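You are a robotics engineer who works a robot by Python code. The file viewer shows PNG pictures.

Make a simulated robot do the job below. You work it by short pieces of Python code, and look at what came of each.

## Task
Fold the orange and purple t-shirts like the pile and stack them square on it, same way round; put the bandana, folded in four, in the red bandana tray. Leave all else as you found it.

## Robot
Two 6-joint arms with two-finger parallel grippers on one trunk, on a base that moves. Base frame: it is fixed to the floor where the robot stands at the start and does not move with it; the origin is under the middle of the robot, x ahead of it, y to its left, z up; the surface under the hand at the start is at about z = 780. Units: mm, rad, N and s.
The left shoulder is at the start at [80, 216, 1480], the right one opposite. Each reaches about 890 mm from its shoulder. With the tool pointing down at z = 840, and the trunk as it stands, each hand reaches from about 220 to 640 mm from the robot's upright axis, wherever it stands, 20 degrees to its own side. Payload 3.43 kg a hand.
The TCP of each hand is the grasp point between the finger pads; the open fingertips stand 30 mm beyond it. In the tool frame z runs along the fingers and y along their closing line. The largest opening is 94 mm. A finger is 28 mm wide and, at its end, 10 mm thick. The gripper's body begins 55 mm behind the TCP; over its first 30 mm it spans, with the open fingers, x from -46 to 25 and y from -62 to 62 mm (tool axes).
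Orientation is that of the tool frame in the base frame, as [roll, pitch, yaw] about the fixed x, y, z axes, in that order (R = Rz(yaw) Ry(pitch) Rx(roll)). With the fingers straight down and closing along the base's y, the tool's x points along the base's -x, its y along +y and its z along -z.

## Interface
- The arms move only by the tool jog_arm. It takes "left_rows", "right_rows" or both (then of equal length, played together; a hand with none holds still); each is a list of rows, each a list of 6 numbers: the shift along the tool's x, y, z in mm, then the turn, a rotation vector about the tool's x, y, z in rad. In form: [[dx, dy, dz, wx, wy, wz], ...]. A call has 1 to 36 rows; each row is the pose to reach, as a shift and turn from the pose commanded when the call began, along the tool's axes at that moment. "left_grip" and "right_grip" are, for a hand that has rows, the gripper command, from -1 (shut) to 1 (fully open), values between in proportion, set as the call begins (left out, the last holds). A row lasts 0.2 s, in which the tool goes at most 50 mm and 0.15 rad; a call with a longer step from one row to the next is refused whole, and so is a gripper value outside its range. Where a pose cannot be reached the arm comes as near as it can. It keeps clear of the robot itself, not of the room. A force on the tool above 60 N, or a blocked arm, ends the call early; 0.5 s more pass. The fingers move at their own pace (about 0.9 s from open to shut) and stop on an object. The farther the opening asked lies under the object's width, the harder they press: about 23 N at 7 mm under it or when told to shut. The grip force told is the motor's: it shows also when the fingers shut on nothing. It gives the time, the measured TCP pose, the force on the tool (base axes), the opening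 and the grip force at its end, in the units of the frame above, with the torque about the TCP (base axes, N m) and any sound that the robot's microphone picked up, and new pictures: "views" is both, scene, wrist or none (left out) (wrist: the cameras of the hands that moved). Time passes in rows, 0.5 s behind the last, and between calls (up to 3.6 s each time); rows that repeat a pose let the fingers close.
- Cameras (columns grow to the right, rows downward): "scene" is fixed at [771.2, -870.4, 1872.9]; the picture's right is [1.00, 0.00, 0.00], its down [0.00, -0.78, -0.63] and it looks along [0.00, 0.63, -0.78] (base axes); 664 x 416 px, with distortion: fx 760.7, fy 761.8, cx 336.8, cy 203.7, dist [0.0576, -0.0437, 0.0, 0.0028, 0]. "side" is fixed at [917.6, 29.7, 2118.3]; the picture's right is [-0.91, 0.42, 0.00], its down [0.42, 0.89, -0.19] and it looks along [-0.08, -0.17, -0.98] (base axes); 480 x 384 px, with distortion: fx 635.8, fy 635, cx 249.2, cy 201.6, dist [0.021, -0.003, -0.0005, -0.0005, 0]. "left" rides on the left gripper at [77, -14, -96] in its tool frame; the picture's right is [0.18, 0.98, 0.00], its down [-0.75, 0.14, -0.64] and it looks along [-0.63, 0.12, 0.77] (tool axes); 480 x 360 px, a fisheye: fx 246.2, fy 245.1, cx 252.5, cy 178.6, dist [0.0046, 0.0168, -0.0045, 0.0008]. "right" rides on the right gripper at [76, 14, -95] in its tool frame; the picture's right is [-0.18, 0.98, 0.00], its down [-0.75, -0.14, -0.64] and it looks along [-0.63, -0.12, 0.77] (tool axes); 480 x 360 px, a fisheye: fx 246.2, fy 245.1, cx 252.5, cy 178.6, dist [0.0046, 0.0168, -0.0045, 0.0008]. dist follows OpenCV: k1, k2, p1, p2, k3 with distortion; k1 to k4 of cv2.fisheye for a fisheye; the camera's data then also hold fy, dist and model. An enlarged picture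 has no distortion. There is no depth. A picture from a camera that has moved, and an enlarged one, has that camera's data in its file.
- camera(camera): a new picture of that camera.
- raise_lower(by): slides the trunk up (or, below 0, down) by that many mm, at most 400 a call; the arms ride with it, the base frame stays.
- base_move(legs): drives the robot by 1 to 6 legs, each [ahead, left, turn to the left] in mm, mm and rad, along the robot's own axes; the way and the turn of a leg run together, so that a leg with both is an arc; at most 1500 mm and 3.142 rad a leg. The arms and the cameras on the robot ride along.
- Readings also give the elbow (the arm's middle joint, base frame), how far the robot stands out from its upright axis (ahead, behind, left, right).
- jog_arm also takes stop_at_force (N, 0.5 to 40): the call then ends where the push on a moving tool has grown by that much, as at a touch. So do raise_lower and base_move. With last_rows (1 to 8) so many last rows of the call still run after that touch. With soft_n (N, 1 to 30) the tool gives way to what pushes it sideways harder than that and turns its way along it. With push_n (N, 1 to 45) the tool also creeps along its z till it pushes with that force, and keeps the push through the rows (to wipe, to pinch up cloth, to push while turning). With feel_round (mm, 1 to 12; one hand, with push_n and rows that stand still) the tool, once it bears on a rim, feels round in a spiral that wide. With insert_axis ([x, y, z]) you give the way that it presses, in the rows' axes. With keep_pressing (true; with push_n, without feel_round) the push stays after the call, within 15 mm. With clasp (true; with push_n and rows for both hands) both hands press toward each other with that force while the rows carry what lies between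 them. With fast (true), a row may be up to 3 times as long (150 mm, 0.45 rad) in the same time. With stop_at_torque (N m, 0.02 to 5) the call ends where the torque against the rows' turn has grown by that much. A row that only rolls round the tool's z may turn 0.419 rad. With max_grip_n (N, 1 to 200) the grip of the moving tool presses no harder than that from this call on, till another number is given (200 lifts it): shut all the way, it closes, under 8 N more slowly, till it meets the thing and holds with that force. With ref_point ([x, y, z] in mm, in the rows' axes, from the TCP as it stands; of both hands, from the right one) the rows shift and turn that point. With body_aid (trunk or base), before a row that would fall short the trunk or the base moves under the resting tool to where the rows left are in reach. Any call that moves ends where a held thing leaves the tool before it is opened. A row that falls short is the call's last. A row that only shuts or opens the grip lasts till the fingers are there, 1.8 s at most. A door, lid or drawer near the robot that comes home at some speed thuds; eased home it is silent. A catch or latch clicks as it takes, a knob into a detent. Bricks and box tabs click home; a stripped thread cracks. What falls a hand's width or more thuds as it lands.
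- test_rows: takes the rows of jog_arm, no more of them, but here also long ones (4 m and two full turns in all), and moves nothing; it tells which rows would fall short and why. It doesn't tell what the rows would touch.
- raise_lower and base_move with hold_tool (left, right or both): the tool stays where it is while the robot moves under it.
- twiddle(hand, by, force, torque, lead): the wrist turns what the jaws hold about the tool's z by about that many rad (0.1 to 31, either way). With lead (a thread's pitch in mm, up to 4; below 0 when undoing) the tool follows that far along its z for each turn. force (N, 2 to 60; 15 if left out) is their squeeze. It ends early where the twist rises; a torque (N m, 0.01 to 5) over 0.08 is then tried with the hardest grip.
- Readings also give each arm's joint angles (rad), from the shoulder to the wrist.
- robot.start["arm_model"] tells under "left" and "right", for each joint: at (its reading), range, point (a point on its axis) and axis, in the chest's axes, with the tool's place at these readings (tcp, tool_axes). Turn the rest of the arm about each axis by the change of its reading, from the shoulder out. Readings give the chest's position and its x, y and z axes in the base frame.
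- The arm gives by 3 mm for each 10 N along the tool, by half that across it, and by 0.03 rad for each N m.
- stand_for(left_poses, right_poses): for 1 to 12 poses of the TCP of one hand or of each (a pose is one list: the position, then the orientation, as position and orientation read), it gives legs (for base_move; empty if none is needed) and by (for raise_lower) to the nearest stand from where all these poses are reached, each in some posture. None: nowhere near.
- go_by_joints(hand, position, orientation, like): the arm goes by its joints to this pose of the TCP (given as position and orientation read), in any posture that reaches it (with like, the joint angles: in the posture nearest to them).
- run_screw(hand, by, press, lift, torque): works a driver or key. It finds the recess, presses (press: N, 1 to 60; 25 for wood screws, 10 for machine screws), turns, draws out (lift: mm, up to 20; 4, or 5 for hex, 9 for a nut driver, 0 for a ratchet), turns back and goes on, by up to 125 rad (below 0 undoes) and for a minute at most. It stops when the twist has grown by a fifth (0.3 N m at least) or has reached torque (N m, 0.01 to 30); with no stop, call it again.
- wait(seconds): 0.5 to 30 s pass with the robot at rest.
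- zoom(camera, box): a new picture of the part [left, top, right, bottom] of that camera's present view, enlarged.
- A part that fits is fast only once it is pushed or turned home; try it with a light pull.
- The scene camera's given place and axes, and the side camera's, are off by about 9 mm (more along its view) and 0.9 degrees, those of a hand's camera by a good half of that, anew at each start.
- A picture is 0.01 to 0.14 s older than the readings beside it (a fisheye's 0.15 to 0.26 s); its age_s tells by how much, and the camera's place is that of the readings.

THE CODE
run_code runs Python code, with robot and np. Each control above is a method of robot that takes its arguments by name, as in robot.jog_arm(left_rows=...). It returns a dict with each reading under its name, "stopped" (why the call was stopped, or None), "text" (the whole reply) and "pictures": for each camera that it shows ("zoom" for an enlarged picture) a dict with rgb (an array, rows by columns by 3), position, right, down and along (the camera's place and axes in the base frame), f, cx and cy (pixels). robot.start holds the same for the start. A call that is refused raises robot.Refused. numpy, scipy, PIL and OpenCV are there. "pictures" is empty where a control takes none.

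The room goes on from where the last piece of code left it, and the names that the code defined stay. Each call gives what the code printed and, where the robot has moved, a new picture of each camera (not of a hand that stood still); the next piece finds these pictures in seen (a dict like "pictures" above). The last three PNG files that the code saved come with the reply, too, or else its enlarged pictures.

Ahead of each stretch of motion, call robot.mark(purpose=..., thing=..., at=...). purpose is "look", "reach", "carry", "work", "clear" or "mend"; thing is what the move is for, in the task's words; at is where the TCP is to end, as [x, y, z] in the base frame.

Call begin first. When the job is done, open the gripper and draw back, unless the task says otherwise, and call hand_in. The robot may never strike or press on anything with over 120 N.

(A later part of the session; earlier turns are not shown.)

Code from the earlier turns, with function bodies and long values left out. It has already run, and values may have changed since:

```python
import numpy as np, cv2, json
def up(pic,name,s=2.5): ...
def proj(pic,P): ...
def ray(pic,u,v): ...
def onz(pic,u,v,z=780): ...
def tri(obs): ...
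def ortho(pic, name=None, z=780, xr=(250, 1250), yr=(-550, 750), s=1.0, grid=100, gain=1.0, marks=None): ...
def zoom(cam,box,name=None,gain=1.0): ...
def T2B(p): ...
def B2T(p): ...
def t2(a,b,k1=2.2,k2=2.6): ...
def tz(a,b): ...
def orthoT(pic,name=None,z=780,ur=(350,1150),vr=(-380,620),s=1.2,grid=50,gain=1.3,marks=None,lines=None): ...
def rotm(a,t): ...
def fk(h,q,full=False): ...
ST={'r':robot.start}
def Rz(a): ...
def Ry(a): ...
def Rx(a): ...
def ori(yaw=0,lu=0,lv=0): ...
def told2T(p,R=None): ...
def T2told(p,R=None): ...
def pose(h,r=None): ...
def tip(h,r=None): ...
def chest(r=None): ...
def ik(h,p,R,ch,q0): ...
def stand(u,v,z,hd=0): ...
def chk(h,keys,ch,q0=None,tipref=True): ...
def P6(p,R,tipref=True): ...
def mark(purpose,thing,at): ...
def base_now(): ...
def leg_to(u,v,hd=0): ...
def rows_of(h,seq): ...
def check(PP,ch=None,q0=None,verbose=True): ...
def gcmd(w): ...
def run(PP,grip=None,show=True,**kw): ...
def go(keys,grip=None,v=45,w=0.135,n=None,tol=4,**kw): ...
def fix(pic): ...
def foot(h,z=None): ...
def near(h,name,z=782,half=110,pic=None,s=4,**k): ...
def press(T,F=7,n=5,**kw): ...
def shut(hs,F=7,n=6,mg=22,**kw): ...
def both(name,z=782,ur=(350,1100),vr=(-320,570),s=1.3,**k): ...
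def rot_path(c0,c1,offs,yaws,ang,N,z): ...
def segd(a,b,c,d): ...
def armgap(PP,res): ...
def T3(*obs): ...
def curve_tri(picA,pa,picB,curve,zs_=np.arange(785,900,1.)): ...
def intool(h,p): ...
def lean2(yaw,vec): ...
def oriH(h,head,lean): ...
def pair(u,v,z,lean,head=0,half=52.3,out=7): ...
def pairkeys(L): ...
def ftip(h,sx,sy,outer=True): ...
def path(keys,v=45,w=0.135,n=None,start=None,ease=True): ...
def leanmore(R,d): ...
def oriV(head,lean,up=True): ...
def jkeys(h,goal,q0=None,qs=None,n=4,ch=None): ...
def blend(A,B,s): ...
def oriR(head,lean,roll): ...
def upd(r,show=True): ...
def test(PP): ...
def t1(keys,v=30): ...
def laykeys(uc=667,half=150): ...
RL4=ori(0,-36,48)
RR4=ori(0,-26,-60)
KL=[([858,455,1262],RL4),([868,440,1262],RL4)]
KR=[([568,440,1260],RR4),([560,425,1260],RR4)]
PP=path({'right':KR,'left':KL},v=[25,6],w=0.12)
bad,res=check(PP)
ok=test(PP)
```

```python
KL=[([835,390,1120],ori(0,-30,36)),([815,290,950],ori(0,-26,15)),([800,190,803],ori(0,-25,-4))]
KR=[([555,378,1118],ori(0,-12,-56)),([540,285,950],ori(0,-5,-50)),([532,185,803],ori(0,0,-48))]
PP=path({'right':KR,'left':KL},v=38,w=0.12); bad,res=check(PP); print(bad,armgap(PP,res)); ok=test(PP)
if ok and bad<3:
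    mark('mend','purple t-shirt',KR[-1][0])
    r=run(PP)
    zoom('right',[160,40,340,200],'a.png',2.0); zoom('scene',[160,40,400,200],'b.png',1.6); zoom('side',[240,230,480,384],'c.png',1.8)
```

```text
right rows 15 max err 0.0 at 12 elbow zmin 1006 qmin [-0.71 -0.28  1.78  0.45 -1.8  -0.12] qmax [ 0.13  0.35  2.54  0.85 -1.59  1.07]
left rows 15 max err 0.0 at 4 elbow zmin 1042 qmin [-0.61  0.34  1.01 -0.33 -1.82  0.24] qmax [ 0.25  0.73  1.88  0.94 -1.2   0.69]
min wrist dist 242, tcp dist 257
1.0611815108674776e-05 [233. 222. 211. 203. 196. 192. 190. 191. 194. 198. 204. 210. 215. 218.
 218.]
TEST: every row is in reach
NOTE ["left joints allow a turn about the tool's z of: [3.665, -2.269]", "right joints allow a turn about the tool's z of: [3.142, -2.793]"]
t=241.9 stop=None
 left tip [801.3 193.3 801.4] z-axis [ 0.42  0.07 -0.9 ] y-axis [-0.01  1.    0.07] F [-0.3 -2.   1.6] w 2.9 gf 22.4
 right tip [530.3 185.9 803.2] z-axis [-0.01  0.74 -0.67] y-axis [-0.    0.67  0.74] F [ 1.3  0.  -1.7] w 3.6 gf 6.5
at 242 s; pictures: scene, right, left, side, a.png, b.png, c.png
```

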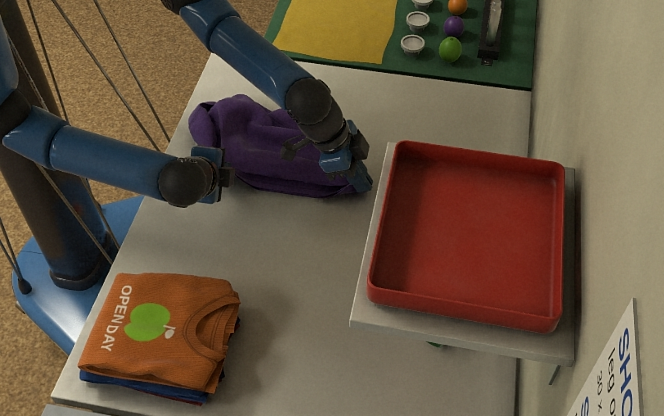

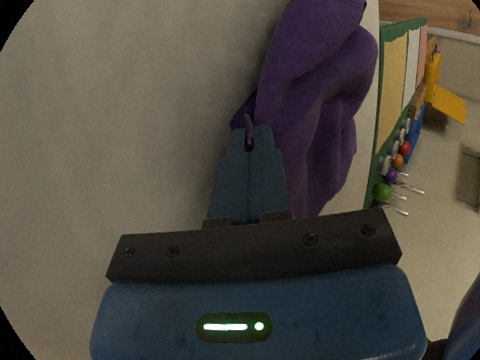

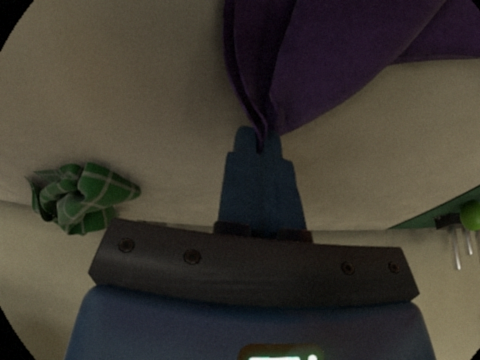

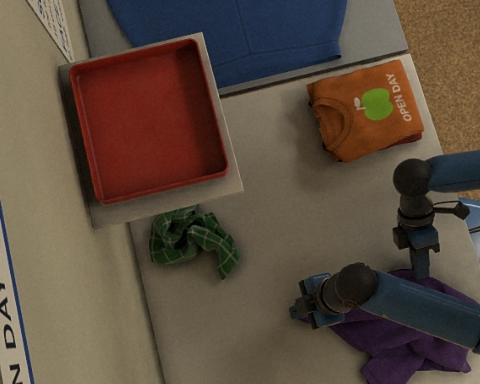

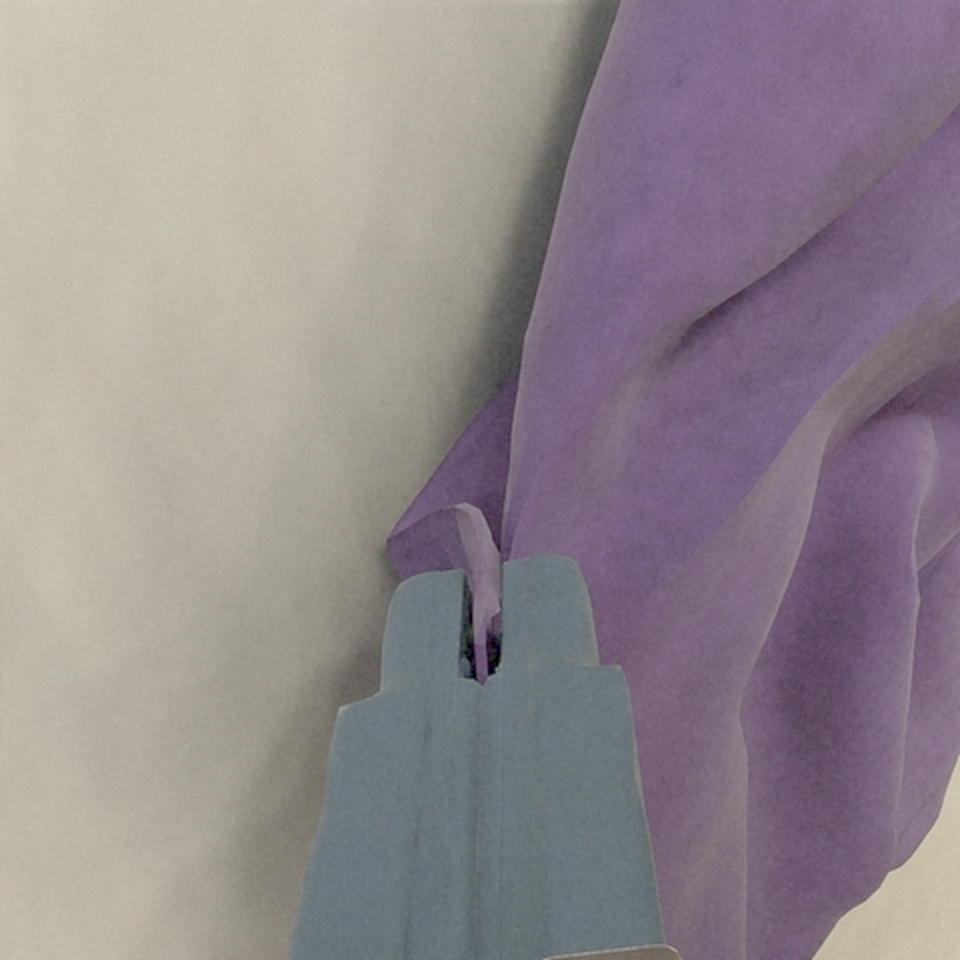

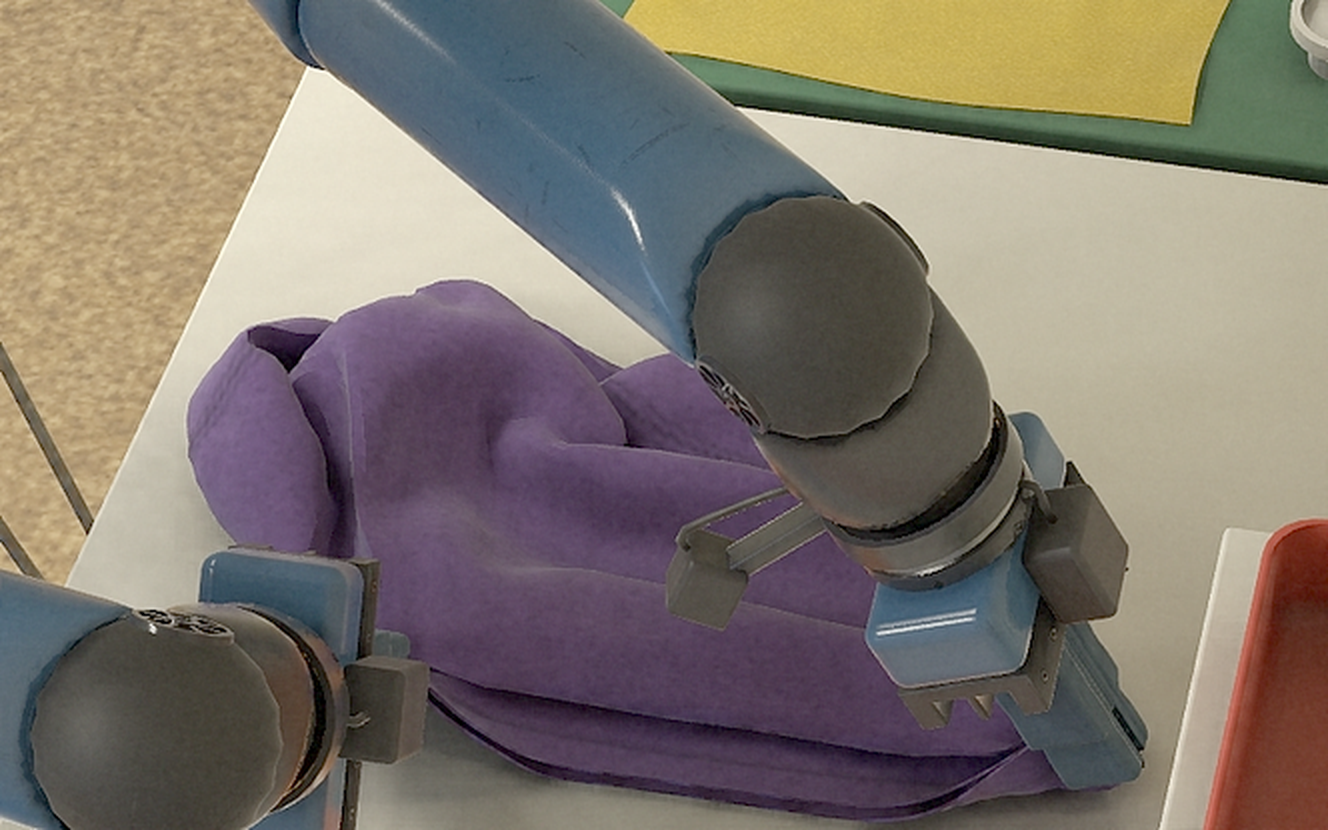

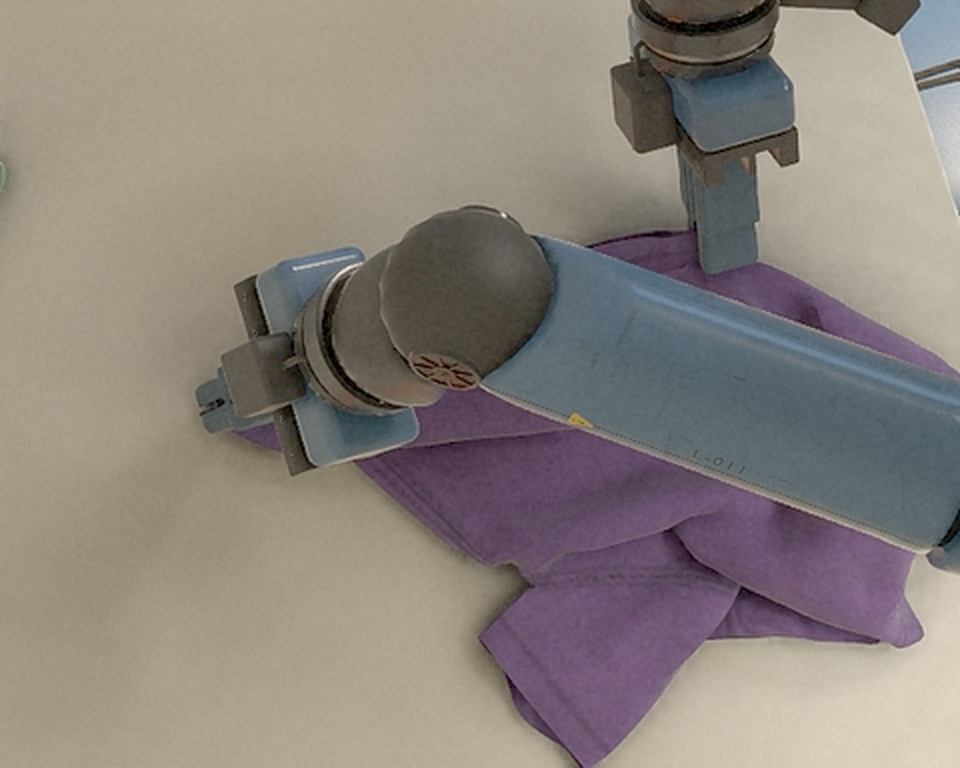

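```python
r=upd(robot.jog_arm(right_rows=[[0]*6,[0]*6,[0,0,-2,0,0,0],[0,0,-5,0,0,0]],right_grip=gcmd(15),max_grip_n=200))
zoom('right',[180,60,320,190],'a.png',2.0); zoom('side',[370,230,470,320],'c.png',1.8)
```

```text
NOTE ["right joints allow a turn about the tool's z of: [3.142, -2.793]"]
t=244.0 stop=None
 left tip [801.4 193.3 801.5] z-axis [ 0.42  0.07 -0.9 ] y-axis [-0.01  1.    0.07] F [-0.5 -2.   1.7] w 2.9 gf 22.9
 right tip [531.4 183.1 805.9] z-axis [-0.01  0.74 -0.67] y-axis [-0.    0.67  0.74] F [ 2.4 -0.6 -0.4] w 14.8 gf 0.2
at 244 s; pictures: scene, right, side, a.png, c.png
```

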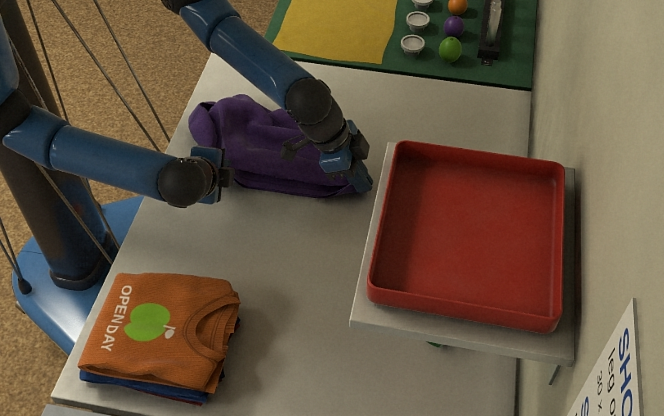

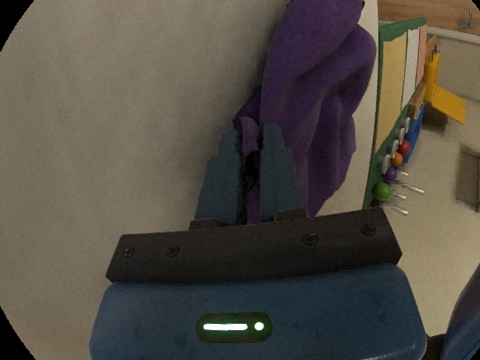

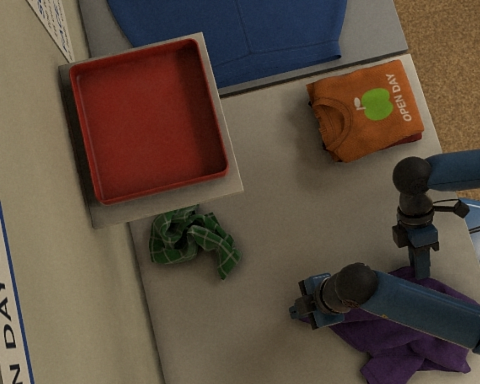

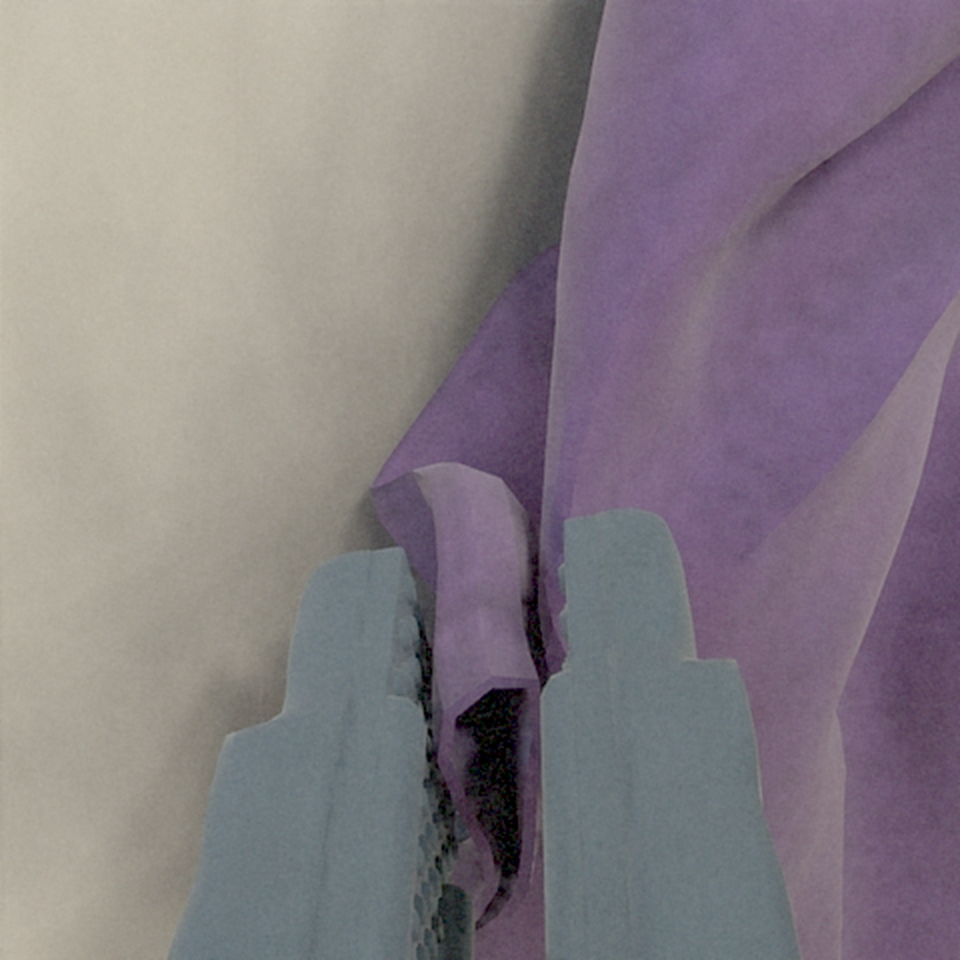

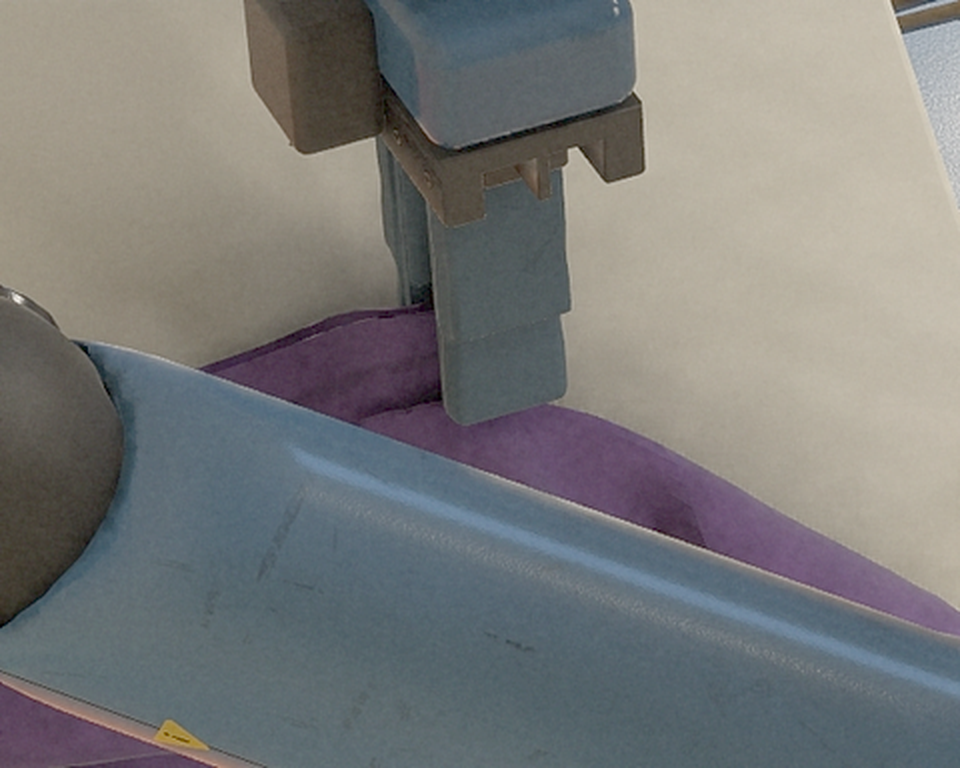

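```python
r=upd(robot.jog_arm(right_rows=[[0,0,-4,0,0,0],[0,0,-8,0,0,0]]))
zoom('right',[180,60,320,190],'a.png',2.0); zoom('side',[370,230,470,320],'c.png',1.8)
```

```text
NOTE ["right joints allow a turn about the tool's z of: [3.142, -2.793]"]
t=244.7 stop=None
 left tip [801.4 193.2 801.4] z-axis [ 0.42  0.07 -0.9 ] y-axis [-0.01  1.    0.07] F [-0.4 -2.1  1.7] w 2.9 gf 23.0
 right tip [531.9 176.9 811.2] z-axis [-0.    0.74 -0.67] y-axis [-0.    0.67  0.74] F [ 0.5 -0.2 -1.7] w 14.8 gf 0.1
at 245 s; pictures: scene, right, side, a.png, c.png
```

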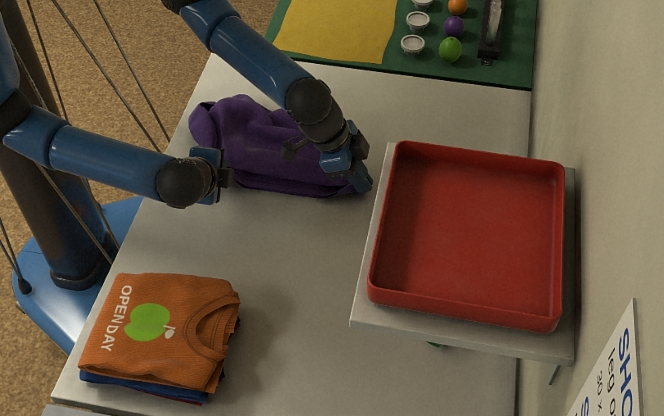

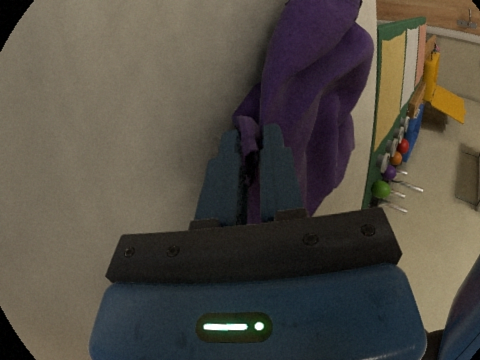

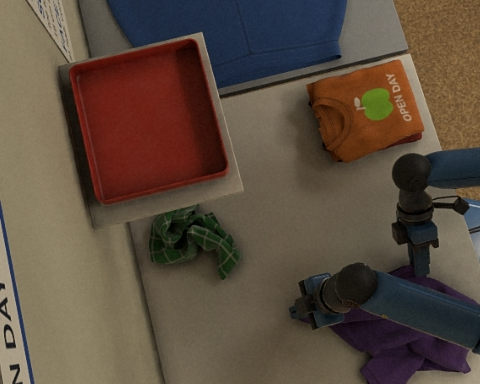

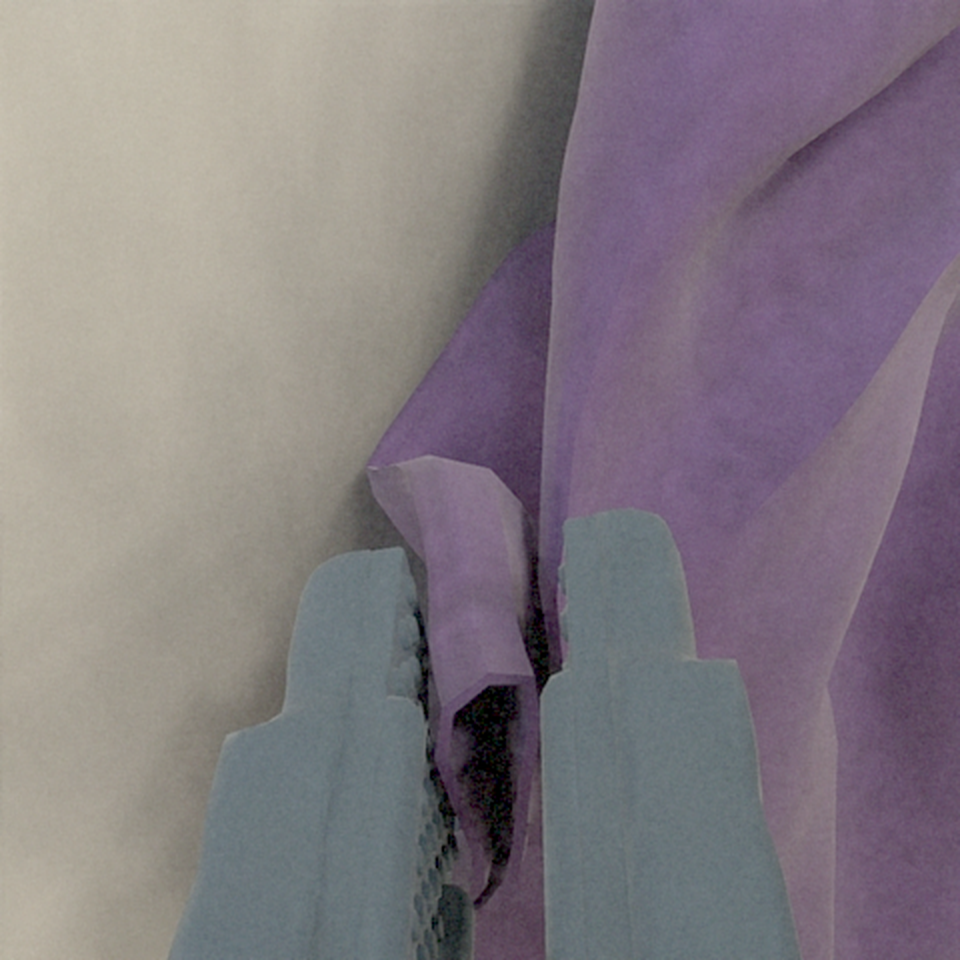

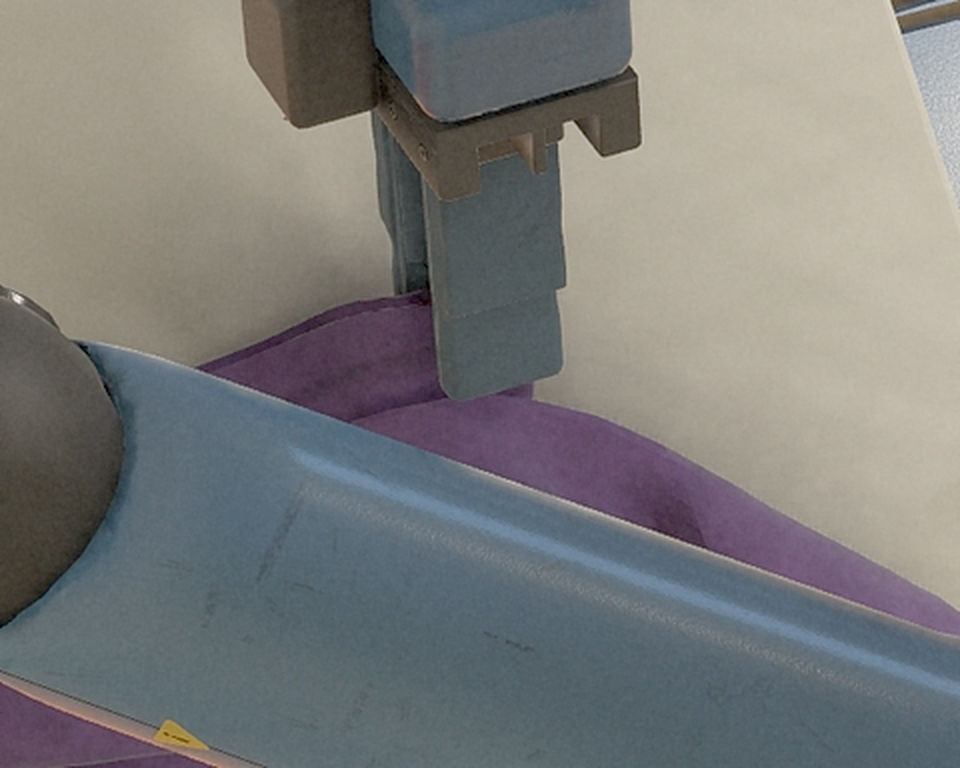

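```python
r=upd(robot.jog_arm(right_rows=[[0,0,-2,0,0,0]]*3,right_grip=-1))
zoom('right',[180,60,320,190],'c.png',2.0)
KL=[([812,270,960],ori(0,-26,15)),([820,375,1130],ori(0,-30,36)),([822,470,1248],ori(0,-36,50))]
KR=[([530,262,962],ori(0,-3,-50)),([530,365,1130],ori(0,-6,-58)),([527,455,1248],ori(0,-8,-64))]
PP=path({'right':KR,'left':KL},v=38,w=0.12); bad,res=check(PP); print(bad,armgap(PP,res)); ok=test(PP)
if ok and bad<3 and ST['r']['right_gripper_width']>1.5:
    mark('mend','purple t-shirt',KR[-1][0])
    r=run(PP); r=upd(robot.wait(seconds=1))
    zoom('right',[10,0,290,240],'a.png',2.0); zoom('scene',[190,0,450,150],'b.png',1.6)
```

```text
NOTE ["right joints allow a turn about the tool's z of: [3.142, -2.793]"]
t=245.4 stop=None
 left tip [801.4 193.3 801.4] z-axis [ 0.42  0.07 -0.9 ] y-axis [-0.01  1.    0.07] F [-0.6 -1.9  1.7] w 2.9 gf 22.9
 right tip [531.1 175.8 812.8] z-axis [-0.01  0.74 -0.67] y-axis [-0.    0.67  0.74] F [ 2.3  1.6 -1.4] w 2.9 gf 22.7
right rows 15 max err 0.0 at 14 elbow zmin 1006 qmin [-0.72 -0.28  1.88  0.66 -1.8  -0.06] qmax [ 0.13  0.41  2.5   0.86 -1.7   1.26]
left rows 15 max err 0.0 at 13 elbow zmin 1045 qmin [-0.58  0.36  1.13 -0.28 -1.87  0.29] qmax [ 0.37  0.67  1.96  1.09 -1.25  0.62]
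min wrist dist 256, tcp dist 262
9.628755475324846e-06 [219. 217. 214. 209. 205. 201. 199. 199. 201. 205. 210. 217. 225. 233.
 238.]
TEST: every row is in reach
NOTE ["left joints allow a turn about the tool's z of: [3.316, -2.618]", "right joints allow a turn about the tool's z of: [1.745, -4.189]"]
t=249.1 stop=None
 left tip [ 821.8  470.2 1247.4] z-axis [ 0.51 -0.71 -0.48] y-axis [ 0.24  0.66 -0.71] F [ 1.2 -2.5 -1.1] w 2.9 gf 23.0
 right tip [ 528.   454.7 1248.1] z-axis [ 0.11  0.89 -0.43] y-axis [-0.07  0.44  0.89] F [ 2.9 -0.6 -1.1] w 2.9 gf 22.2
t=250.4 stop=None
 left tip [ 821.8  470.6 1247. ] z-axis [ 0.51 -0.71 -0.48] y-axis [ 0.24  0.66 -0.71] F [ 1.3 -2.3 -1.2] w 2.9 gf 23.1
 right tip [ 528.5  454.8 1247.7] z-axis [ 0.11  0.89 -0.43] y-axis [-0.07  0.44  0.89] F [ 2.2 -0.6 -0.4] w 2.9 gf 22.5
at 252 s; pictures: scene, right, left, side, c.png, a.png, b.png
```

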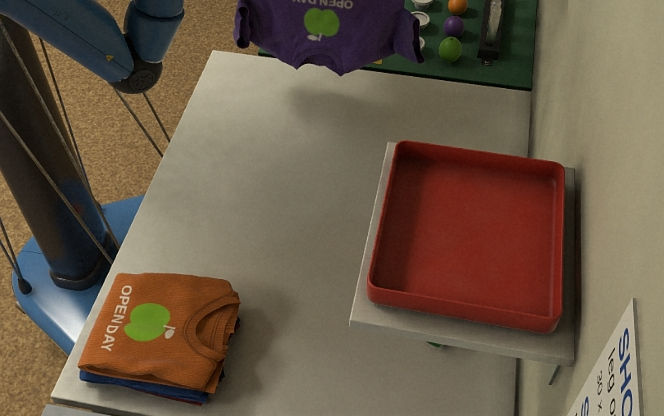

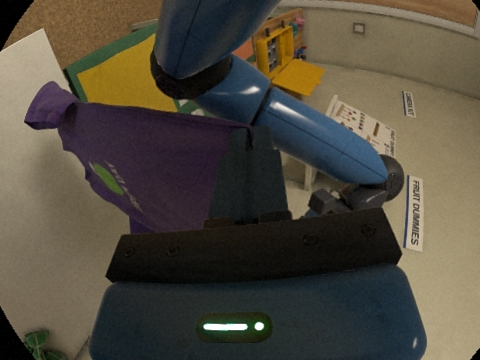

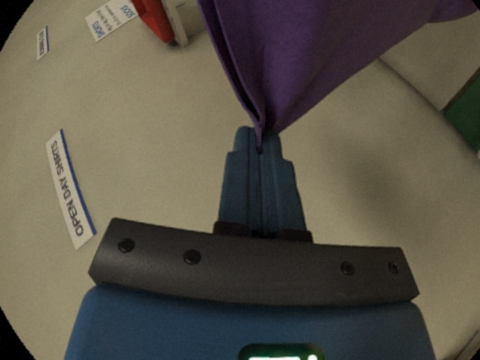

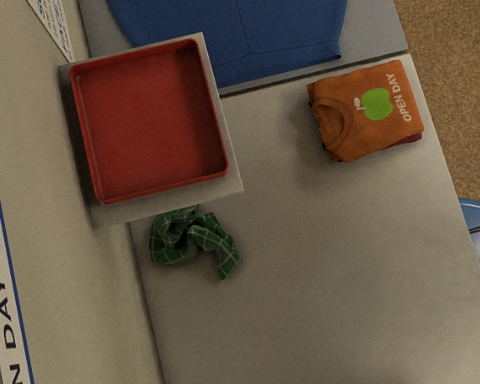

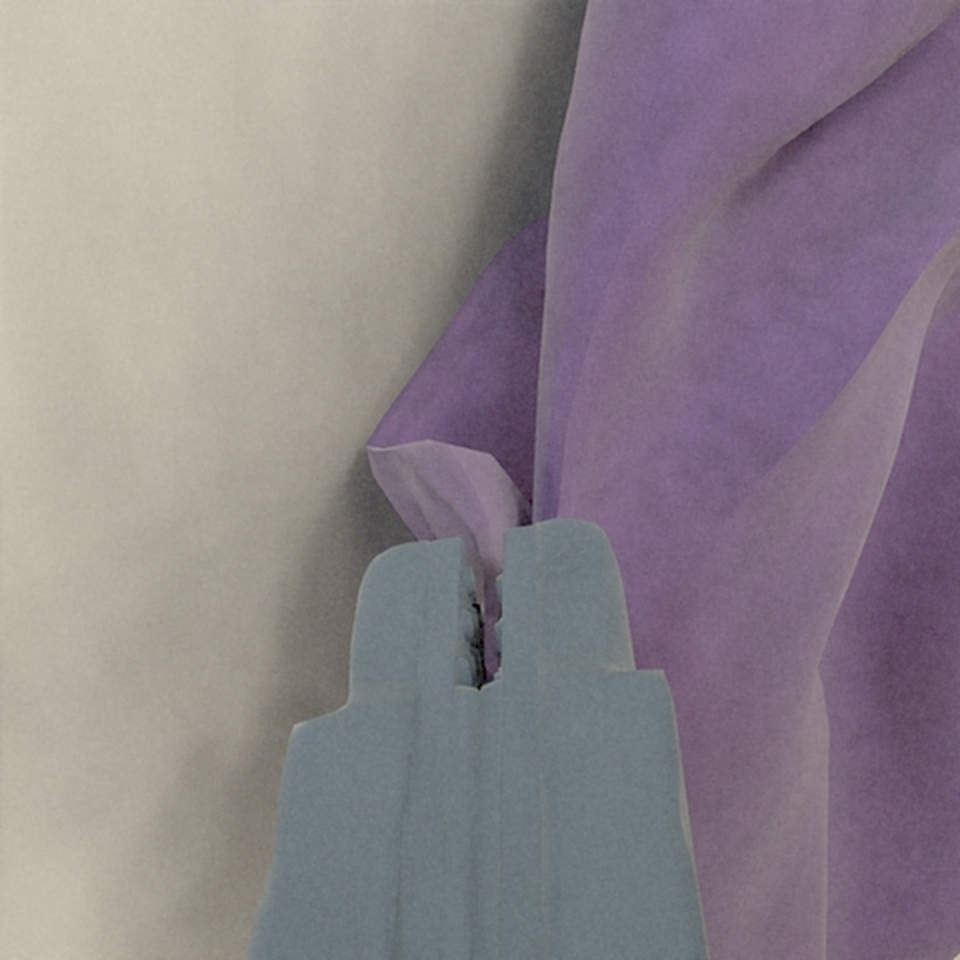

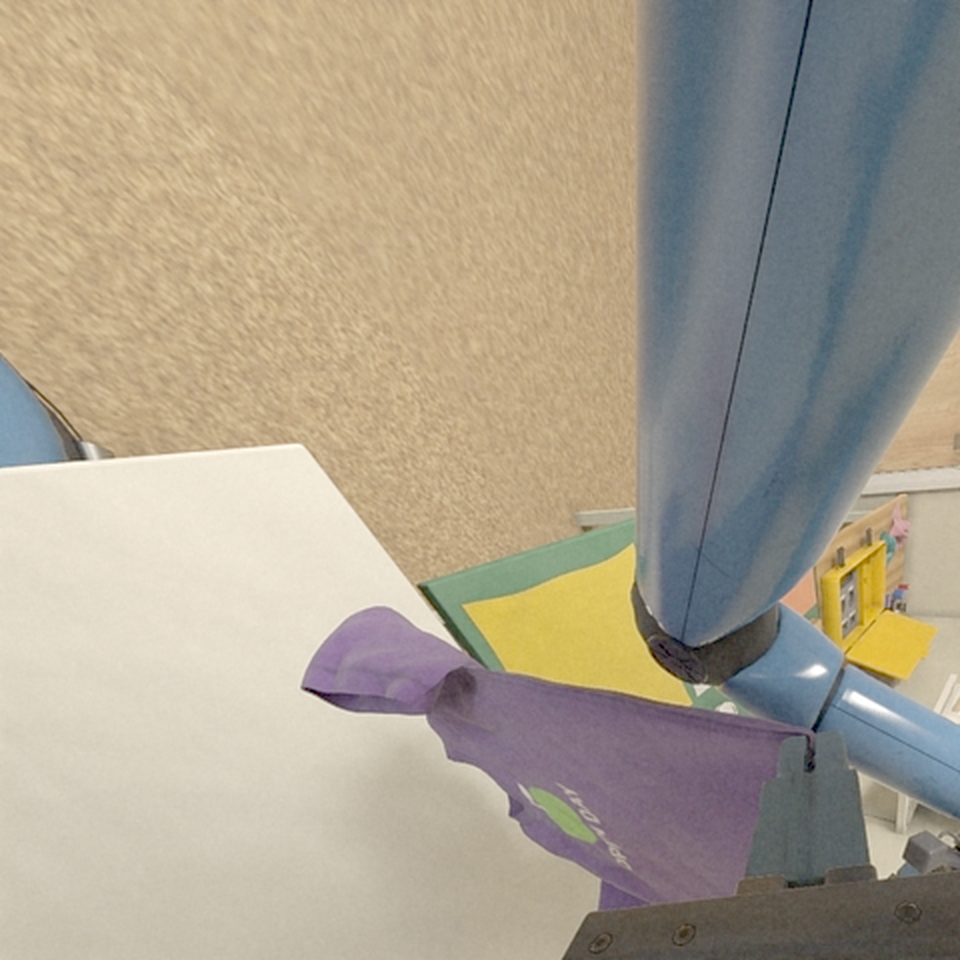

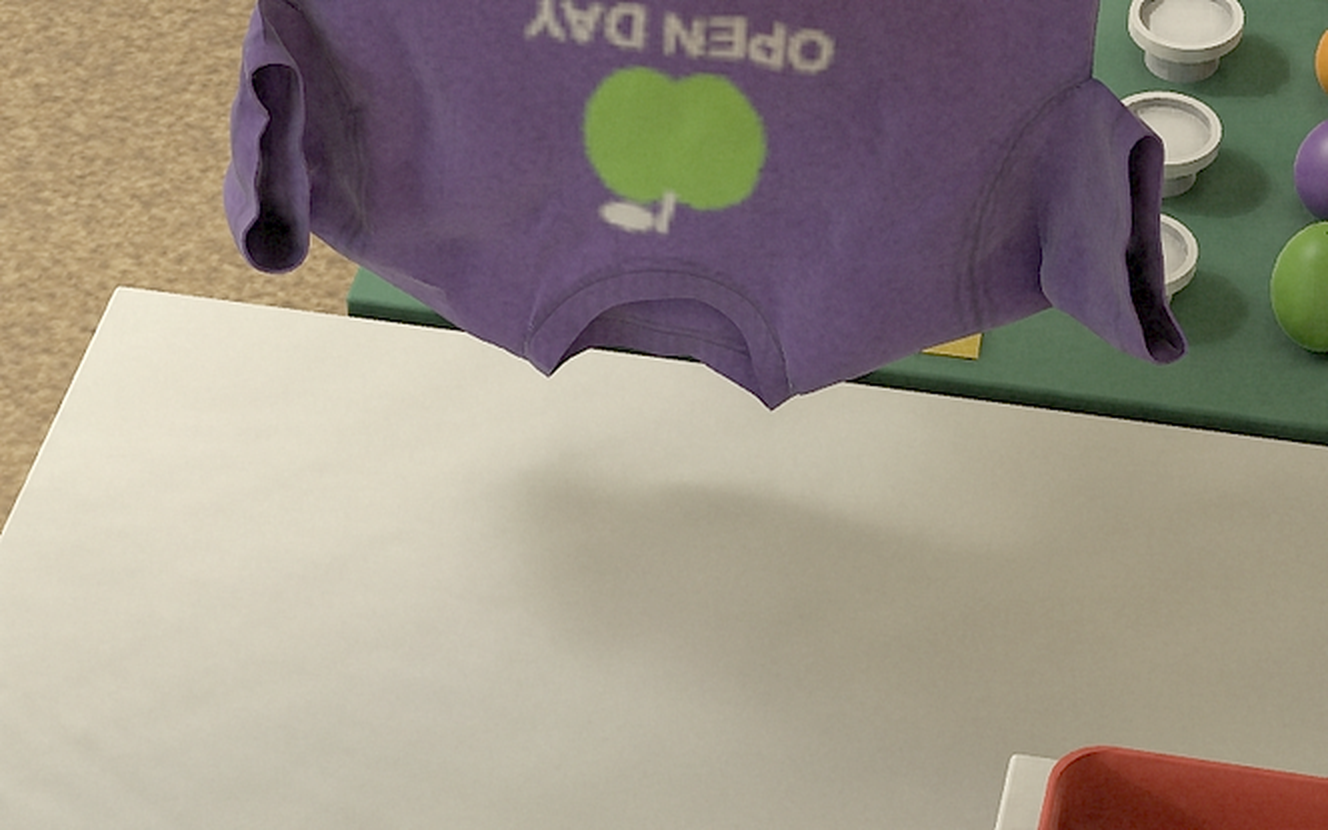

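```python
ra=fix(zoom('right',[10,65,150,225],'a.png',2.0)); sa=zoom('scene',[215,0,440,100],'b.png',1.8)
```

```text
at 254 s; pictures: a.png, b.png
```

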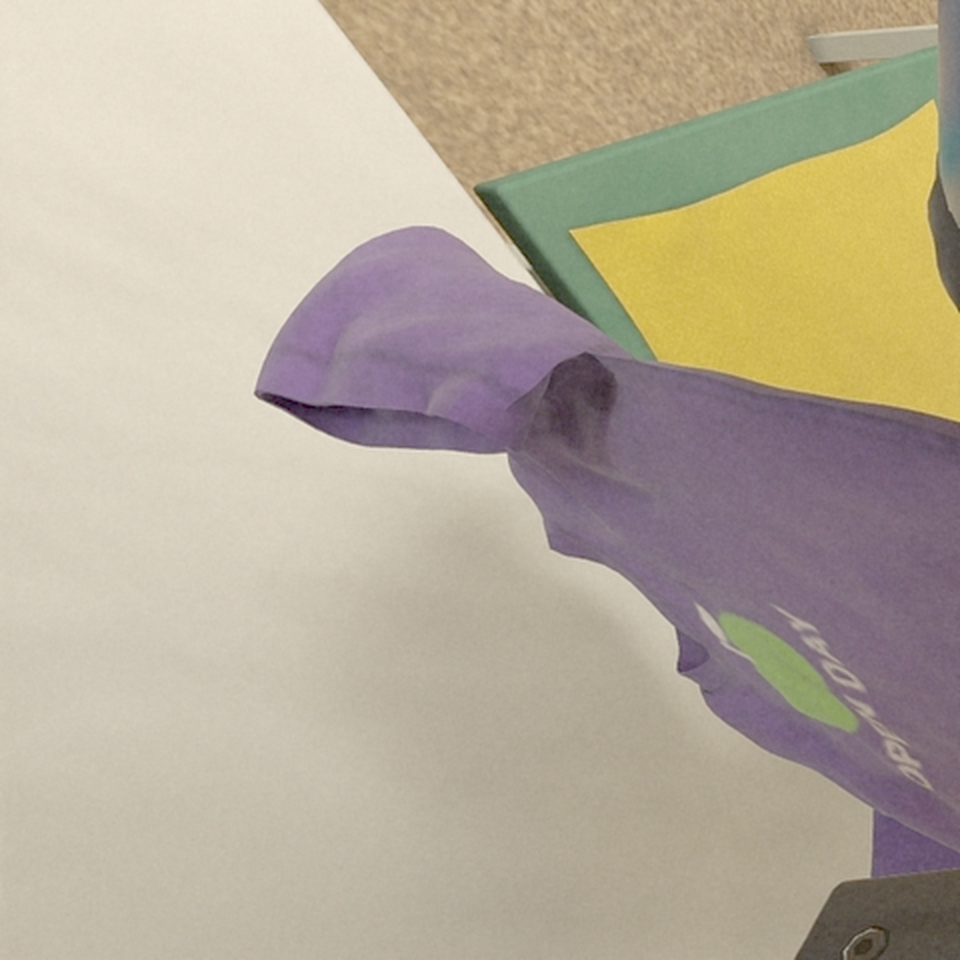

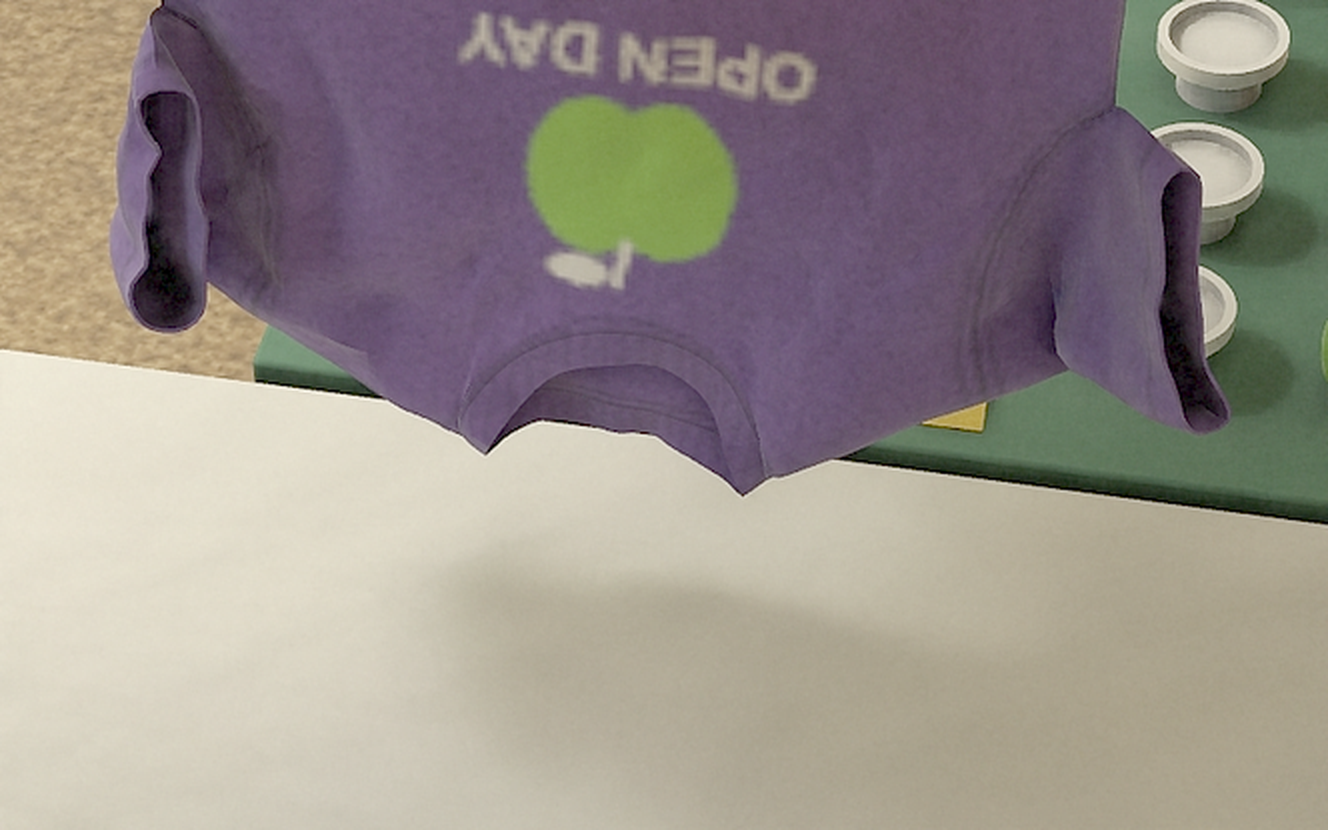

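```python
print('sleeve low',T3((ra,256,394),(sa,165,332)),'sleeve top',T3((ra,510,445),(sa,170,92)),'armpit',T3((ra,600,357),(sa,160,6)))
print('collar',T3((ra,551,548),(sa,487,454)),T3((ra,680,670),(sa,744,494)))
print('apple',T3((ra,785,668),(sa,632,178)),'bend',T3((ra,430,228),(sa,115,235)))
for v in(380,420,460): 
    o=B2T(sa['position']); out=[]
    for px in[(1115,108),(1058,365),(1210,430),(1185,172)]:
        d=B2T(onz(sa,px[0]/2,px[1]/2,800))-o; out.append((o+d*(v-o[1])/d[1]).round())
    print(v,out)
```

```text
sleeve low (array([519., 422., 894.]), array([1.3, 1.3])) sleeve top (array([530., 437., 985.]), array([6.3, 6.3])) armpit (array([518., 470., 994.]), array([5.9, 5.9]))
collar (array([622., 463., 827.]), array([6.3, 6.3])) (array([712., 467., 819.]), array([5.9, 5.9]))
apple (array([672., 470., 946.]), array([3.6, 3.6])) bend (array([489., 492., 882.]), array([10., 10.]))
380 [array([ 833.,  380., 1057.]), array([822., 380., 959.]), array([871., 380., 940.]), array([ 855.,  380., 1037.])]
420 [array([ 830.,  420., 1028.]), array([819., 420., 926.]), array([869., 420., 906.]), array([ 853.,  420., 1007.])]
460 [array([827., 460., 998.]), array([815., 460., 893.]), array([868., 460., 873.]), array([851., 460., 976.])]
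at 254 s; pictures: none, as the robot has not moved
```

```python
mark('work','purple t-shirt',[515,65,800])
r=upd(robot.raise_lower(by=-30))
KR=[([522,462,1180],ori(0,-6,-64)),([530,425,1128],ori(0,-6,-61)),([570,380,1085],ori(0,-5,-57)),([560,295,998],ori(0,-3,-52)),([532,170,880],ori(0,0,-50)),([512,65,801],ori(0,0,-50))]
KL=[([816,478,1208],ori(0,-36,48)),([824,438,1160],ori(0,-34,44)),([865,390,1108],ori(0,-32,36)),([857,300,1004],ori(0,-30,24)),([829,172,881],ori(0,-32,12)),([809,65,803],ori(0,-35,6))]
PP=path({'right':KR,'left':KL},v=[28,28,28,38,42,36],w=0.12); bad,res=check(PP); print(bad,armgap(PP,res)); ok=test(PP)
if ok and bad<3:
    r=run(PP)
    for c in['scene','side']: seen[c]=robot.camera(camera=c)['pictures'][c]
    both('a.png'); zoom('scene',[130,30,430,260],'b.png',1.5)
```

```text
t=254.6 stop=None
 left tip [ 821.   470.7 1217.9] z-axis [ 0.51 -0.71 -0.48] y-axis [ 0.24  0.66 -0.71] F [ 2.3 -2.8 -2.5] w 2.9 gf 23.4
 right tip [ 528.   454.9 1218.4] z-axis [ 0.11  0.89 -0.43] y-axis [-0.07  0.44  0.89] F [ 1.7  0.2 -0.6] w 2.9 gf 22.7
right rows 20 max err 5.8 at 19 elbow zmin 977 qmin [-0.73 -0.24  1.8   0.66 -2.01 -0.38] qmax [ 0.58  0.37  2.43  0.93 -1.66  1.24]
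left rows 20 max err 0.0 at 10 elbow zmin 1025 qmin [-0.77  0.42  0.78 -0.42 -1.88  0.24] qmax [ 0.38  0.67  1.94  1.08 -0.94  0.94]
min wrist dist 263, tcp dist 281
5.773990265033023 [229. 217. 211. 208. 204. 200. 197. 195. 195. 196. 199. 204. 210. 216.
 222. 226. 230. 231. 231. 229.]
TEST: right hand would fall short: row 20 (row 20: joint 5 at its end (1 is at the shoulder); short by 11.0 mm and 0.0 rad; the last pose is in reach with the trunk moved by 50.0 mm; with body_aid the robot looks for a place from which the rows are in reach)
at 255 s; pictures: scene, right, left, side
```

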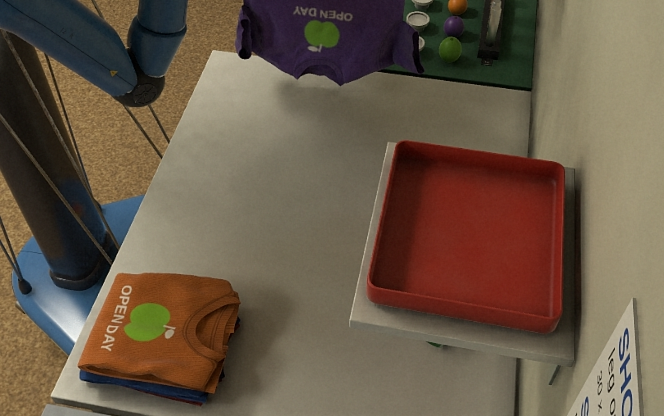

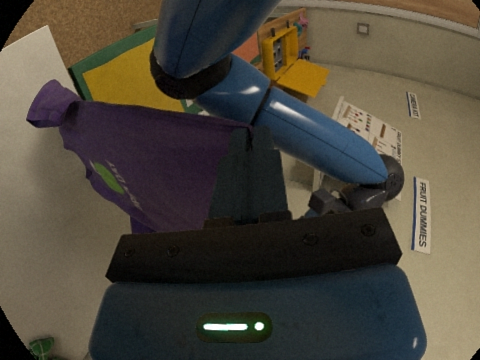

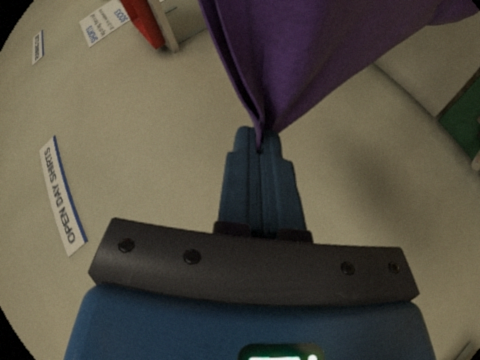

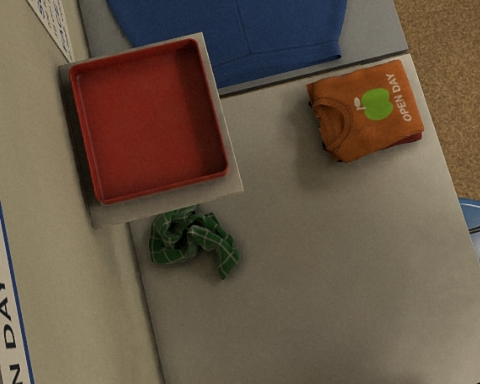

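```python
KR[-2]=([532,170,880],ori(0,-5,-48)); KR[-1]=([513,65,800],ori(0,-9,-45))
PP=path({'right':KR,'left':KL},v=[28,28,28,38,42,36],w=0.12); bad,res=check(PP); print(bad,armgap(PP,res)); ok=test(PP)
if ok and bad<3:
    r=run(PP)
    for c in['scene','side']: seen[c]=robot.camera(camera=c)['pictures'][c]
    both('a.png'); zoom('scene',[130,30,430,260],'b.png',1.5)
```

```text
right rows 20 max err 0.0 at 7 elbow zmin 977 qmin [-0.73 -0.31  1.91  0.66 -1.91 -0.46] qmax [ 0.61  0.37  2.43  0.89 -1.66  1.24]
left rows 20 max err 0.0 at 10 elbow zmin 1025 qmin [-0.77  0.42  0.78 -0.42 -1.88  0.24] qmax [ 0.38  0.67  1.94  1.08 -0.94  0.94]
min wrist dist 273, tcp dist 284
9.754629681807965e-06 [229. 217. 211. 208. 204. 200. 197. 195. 195. 196. 199. 204. 210. 216.
 221. 226. 229. 232. 233. 233.]
TEST: right hand would fall short: row 20 (row 20: the arm would meet the robot's body; short by 8.0 mm and 0.0 rad; the last pose is in reach with the trunk moved by 50.0 mm; with body_aid the robot looks for a place from which the rows are in reach)
at 255 s; pictures: scene, side
```

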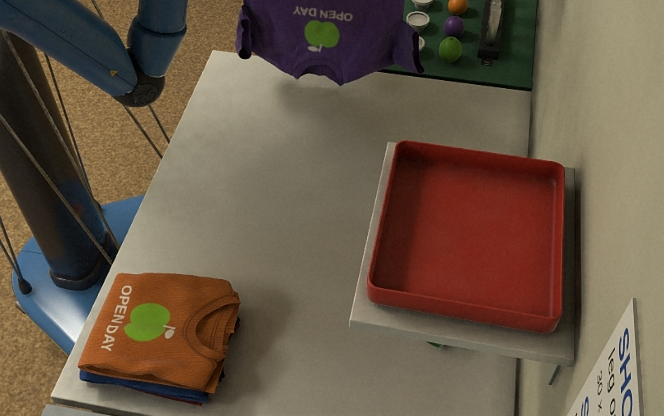

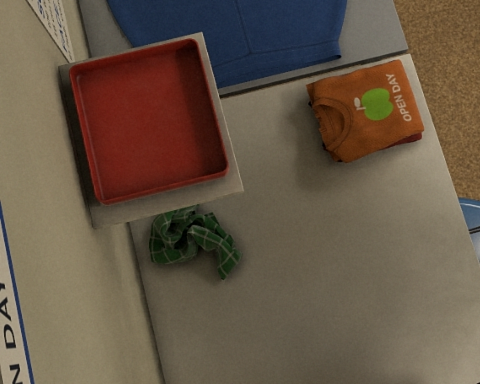

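```python
KR[-2]=([535,172,880],ori(0,-3,-45)); KR[-1]=([522,68,799],ori(0,-3,-40))
KL[-2]=([832,174,881],ori(0,-32,12)); KL[-1]=([819,68,803],ori(0,-35,6))
PP=path({'right':KR,'left':KL},v=[28,28,28,38,42,36],w=0.12); bad,res=check(PP); ok=test(PP)
if ok and bad<3:
    r=run(PP)
    for c in['scene','side']: seen[c]=robot.camera(camera=c)['pictures'][c]
    both('a.png'); zoom('scene',[130,30,430,260],'b.png',1.5)
```

```text
right rows 20 max err 0.0 at 7 elbow zmin 977 qmin [-0.73 -0.27  1.92  0.66 -1.92 -0.33] qmax [ 0.49  0.37  2.43  0.88 -1.66  1.24]
left rows 20 max err 0.0 at 10 elbow zmin 1026 qmin [-0.75  0.42  0.73 -0.42 -1.88  0.24] qmax [ 0.38  0.67  1.94  1.08 -0.92  0.93]
min wrist dist 247, tcp dist 282
TEST: every row is in reach
NOTE ["left joints allow a turn about the tool's z of: [3.84, -2.094]", "right joints allow a turn about the tool's z of: [3.316, -2.618]"]
t=259.9 stop=None
 left tip [820.1  66.7 804.6] z-axis [ 0.58 -0.1  -0.81] y-axis [ 0.04  0.99 -0.1 ] F [-0.1 -1.5  0.1] w 2.9 gf 22.8
 right tip [522.   69.6 797.5] z-axis [ 0.05  0.64 -0.76] y-axis [-0.02  0.76  0.64] F [1.3 0.2 1.1] w 2.9 gf 22.8
at 260 s; pictures: scene, right, left, side, a.png, b.png
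```

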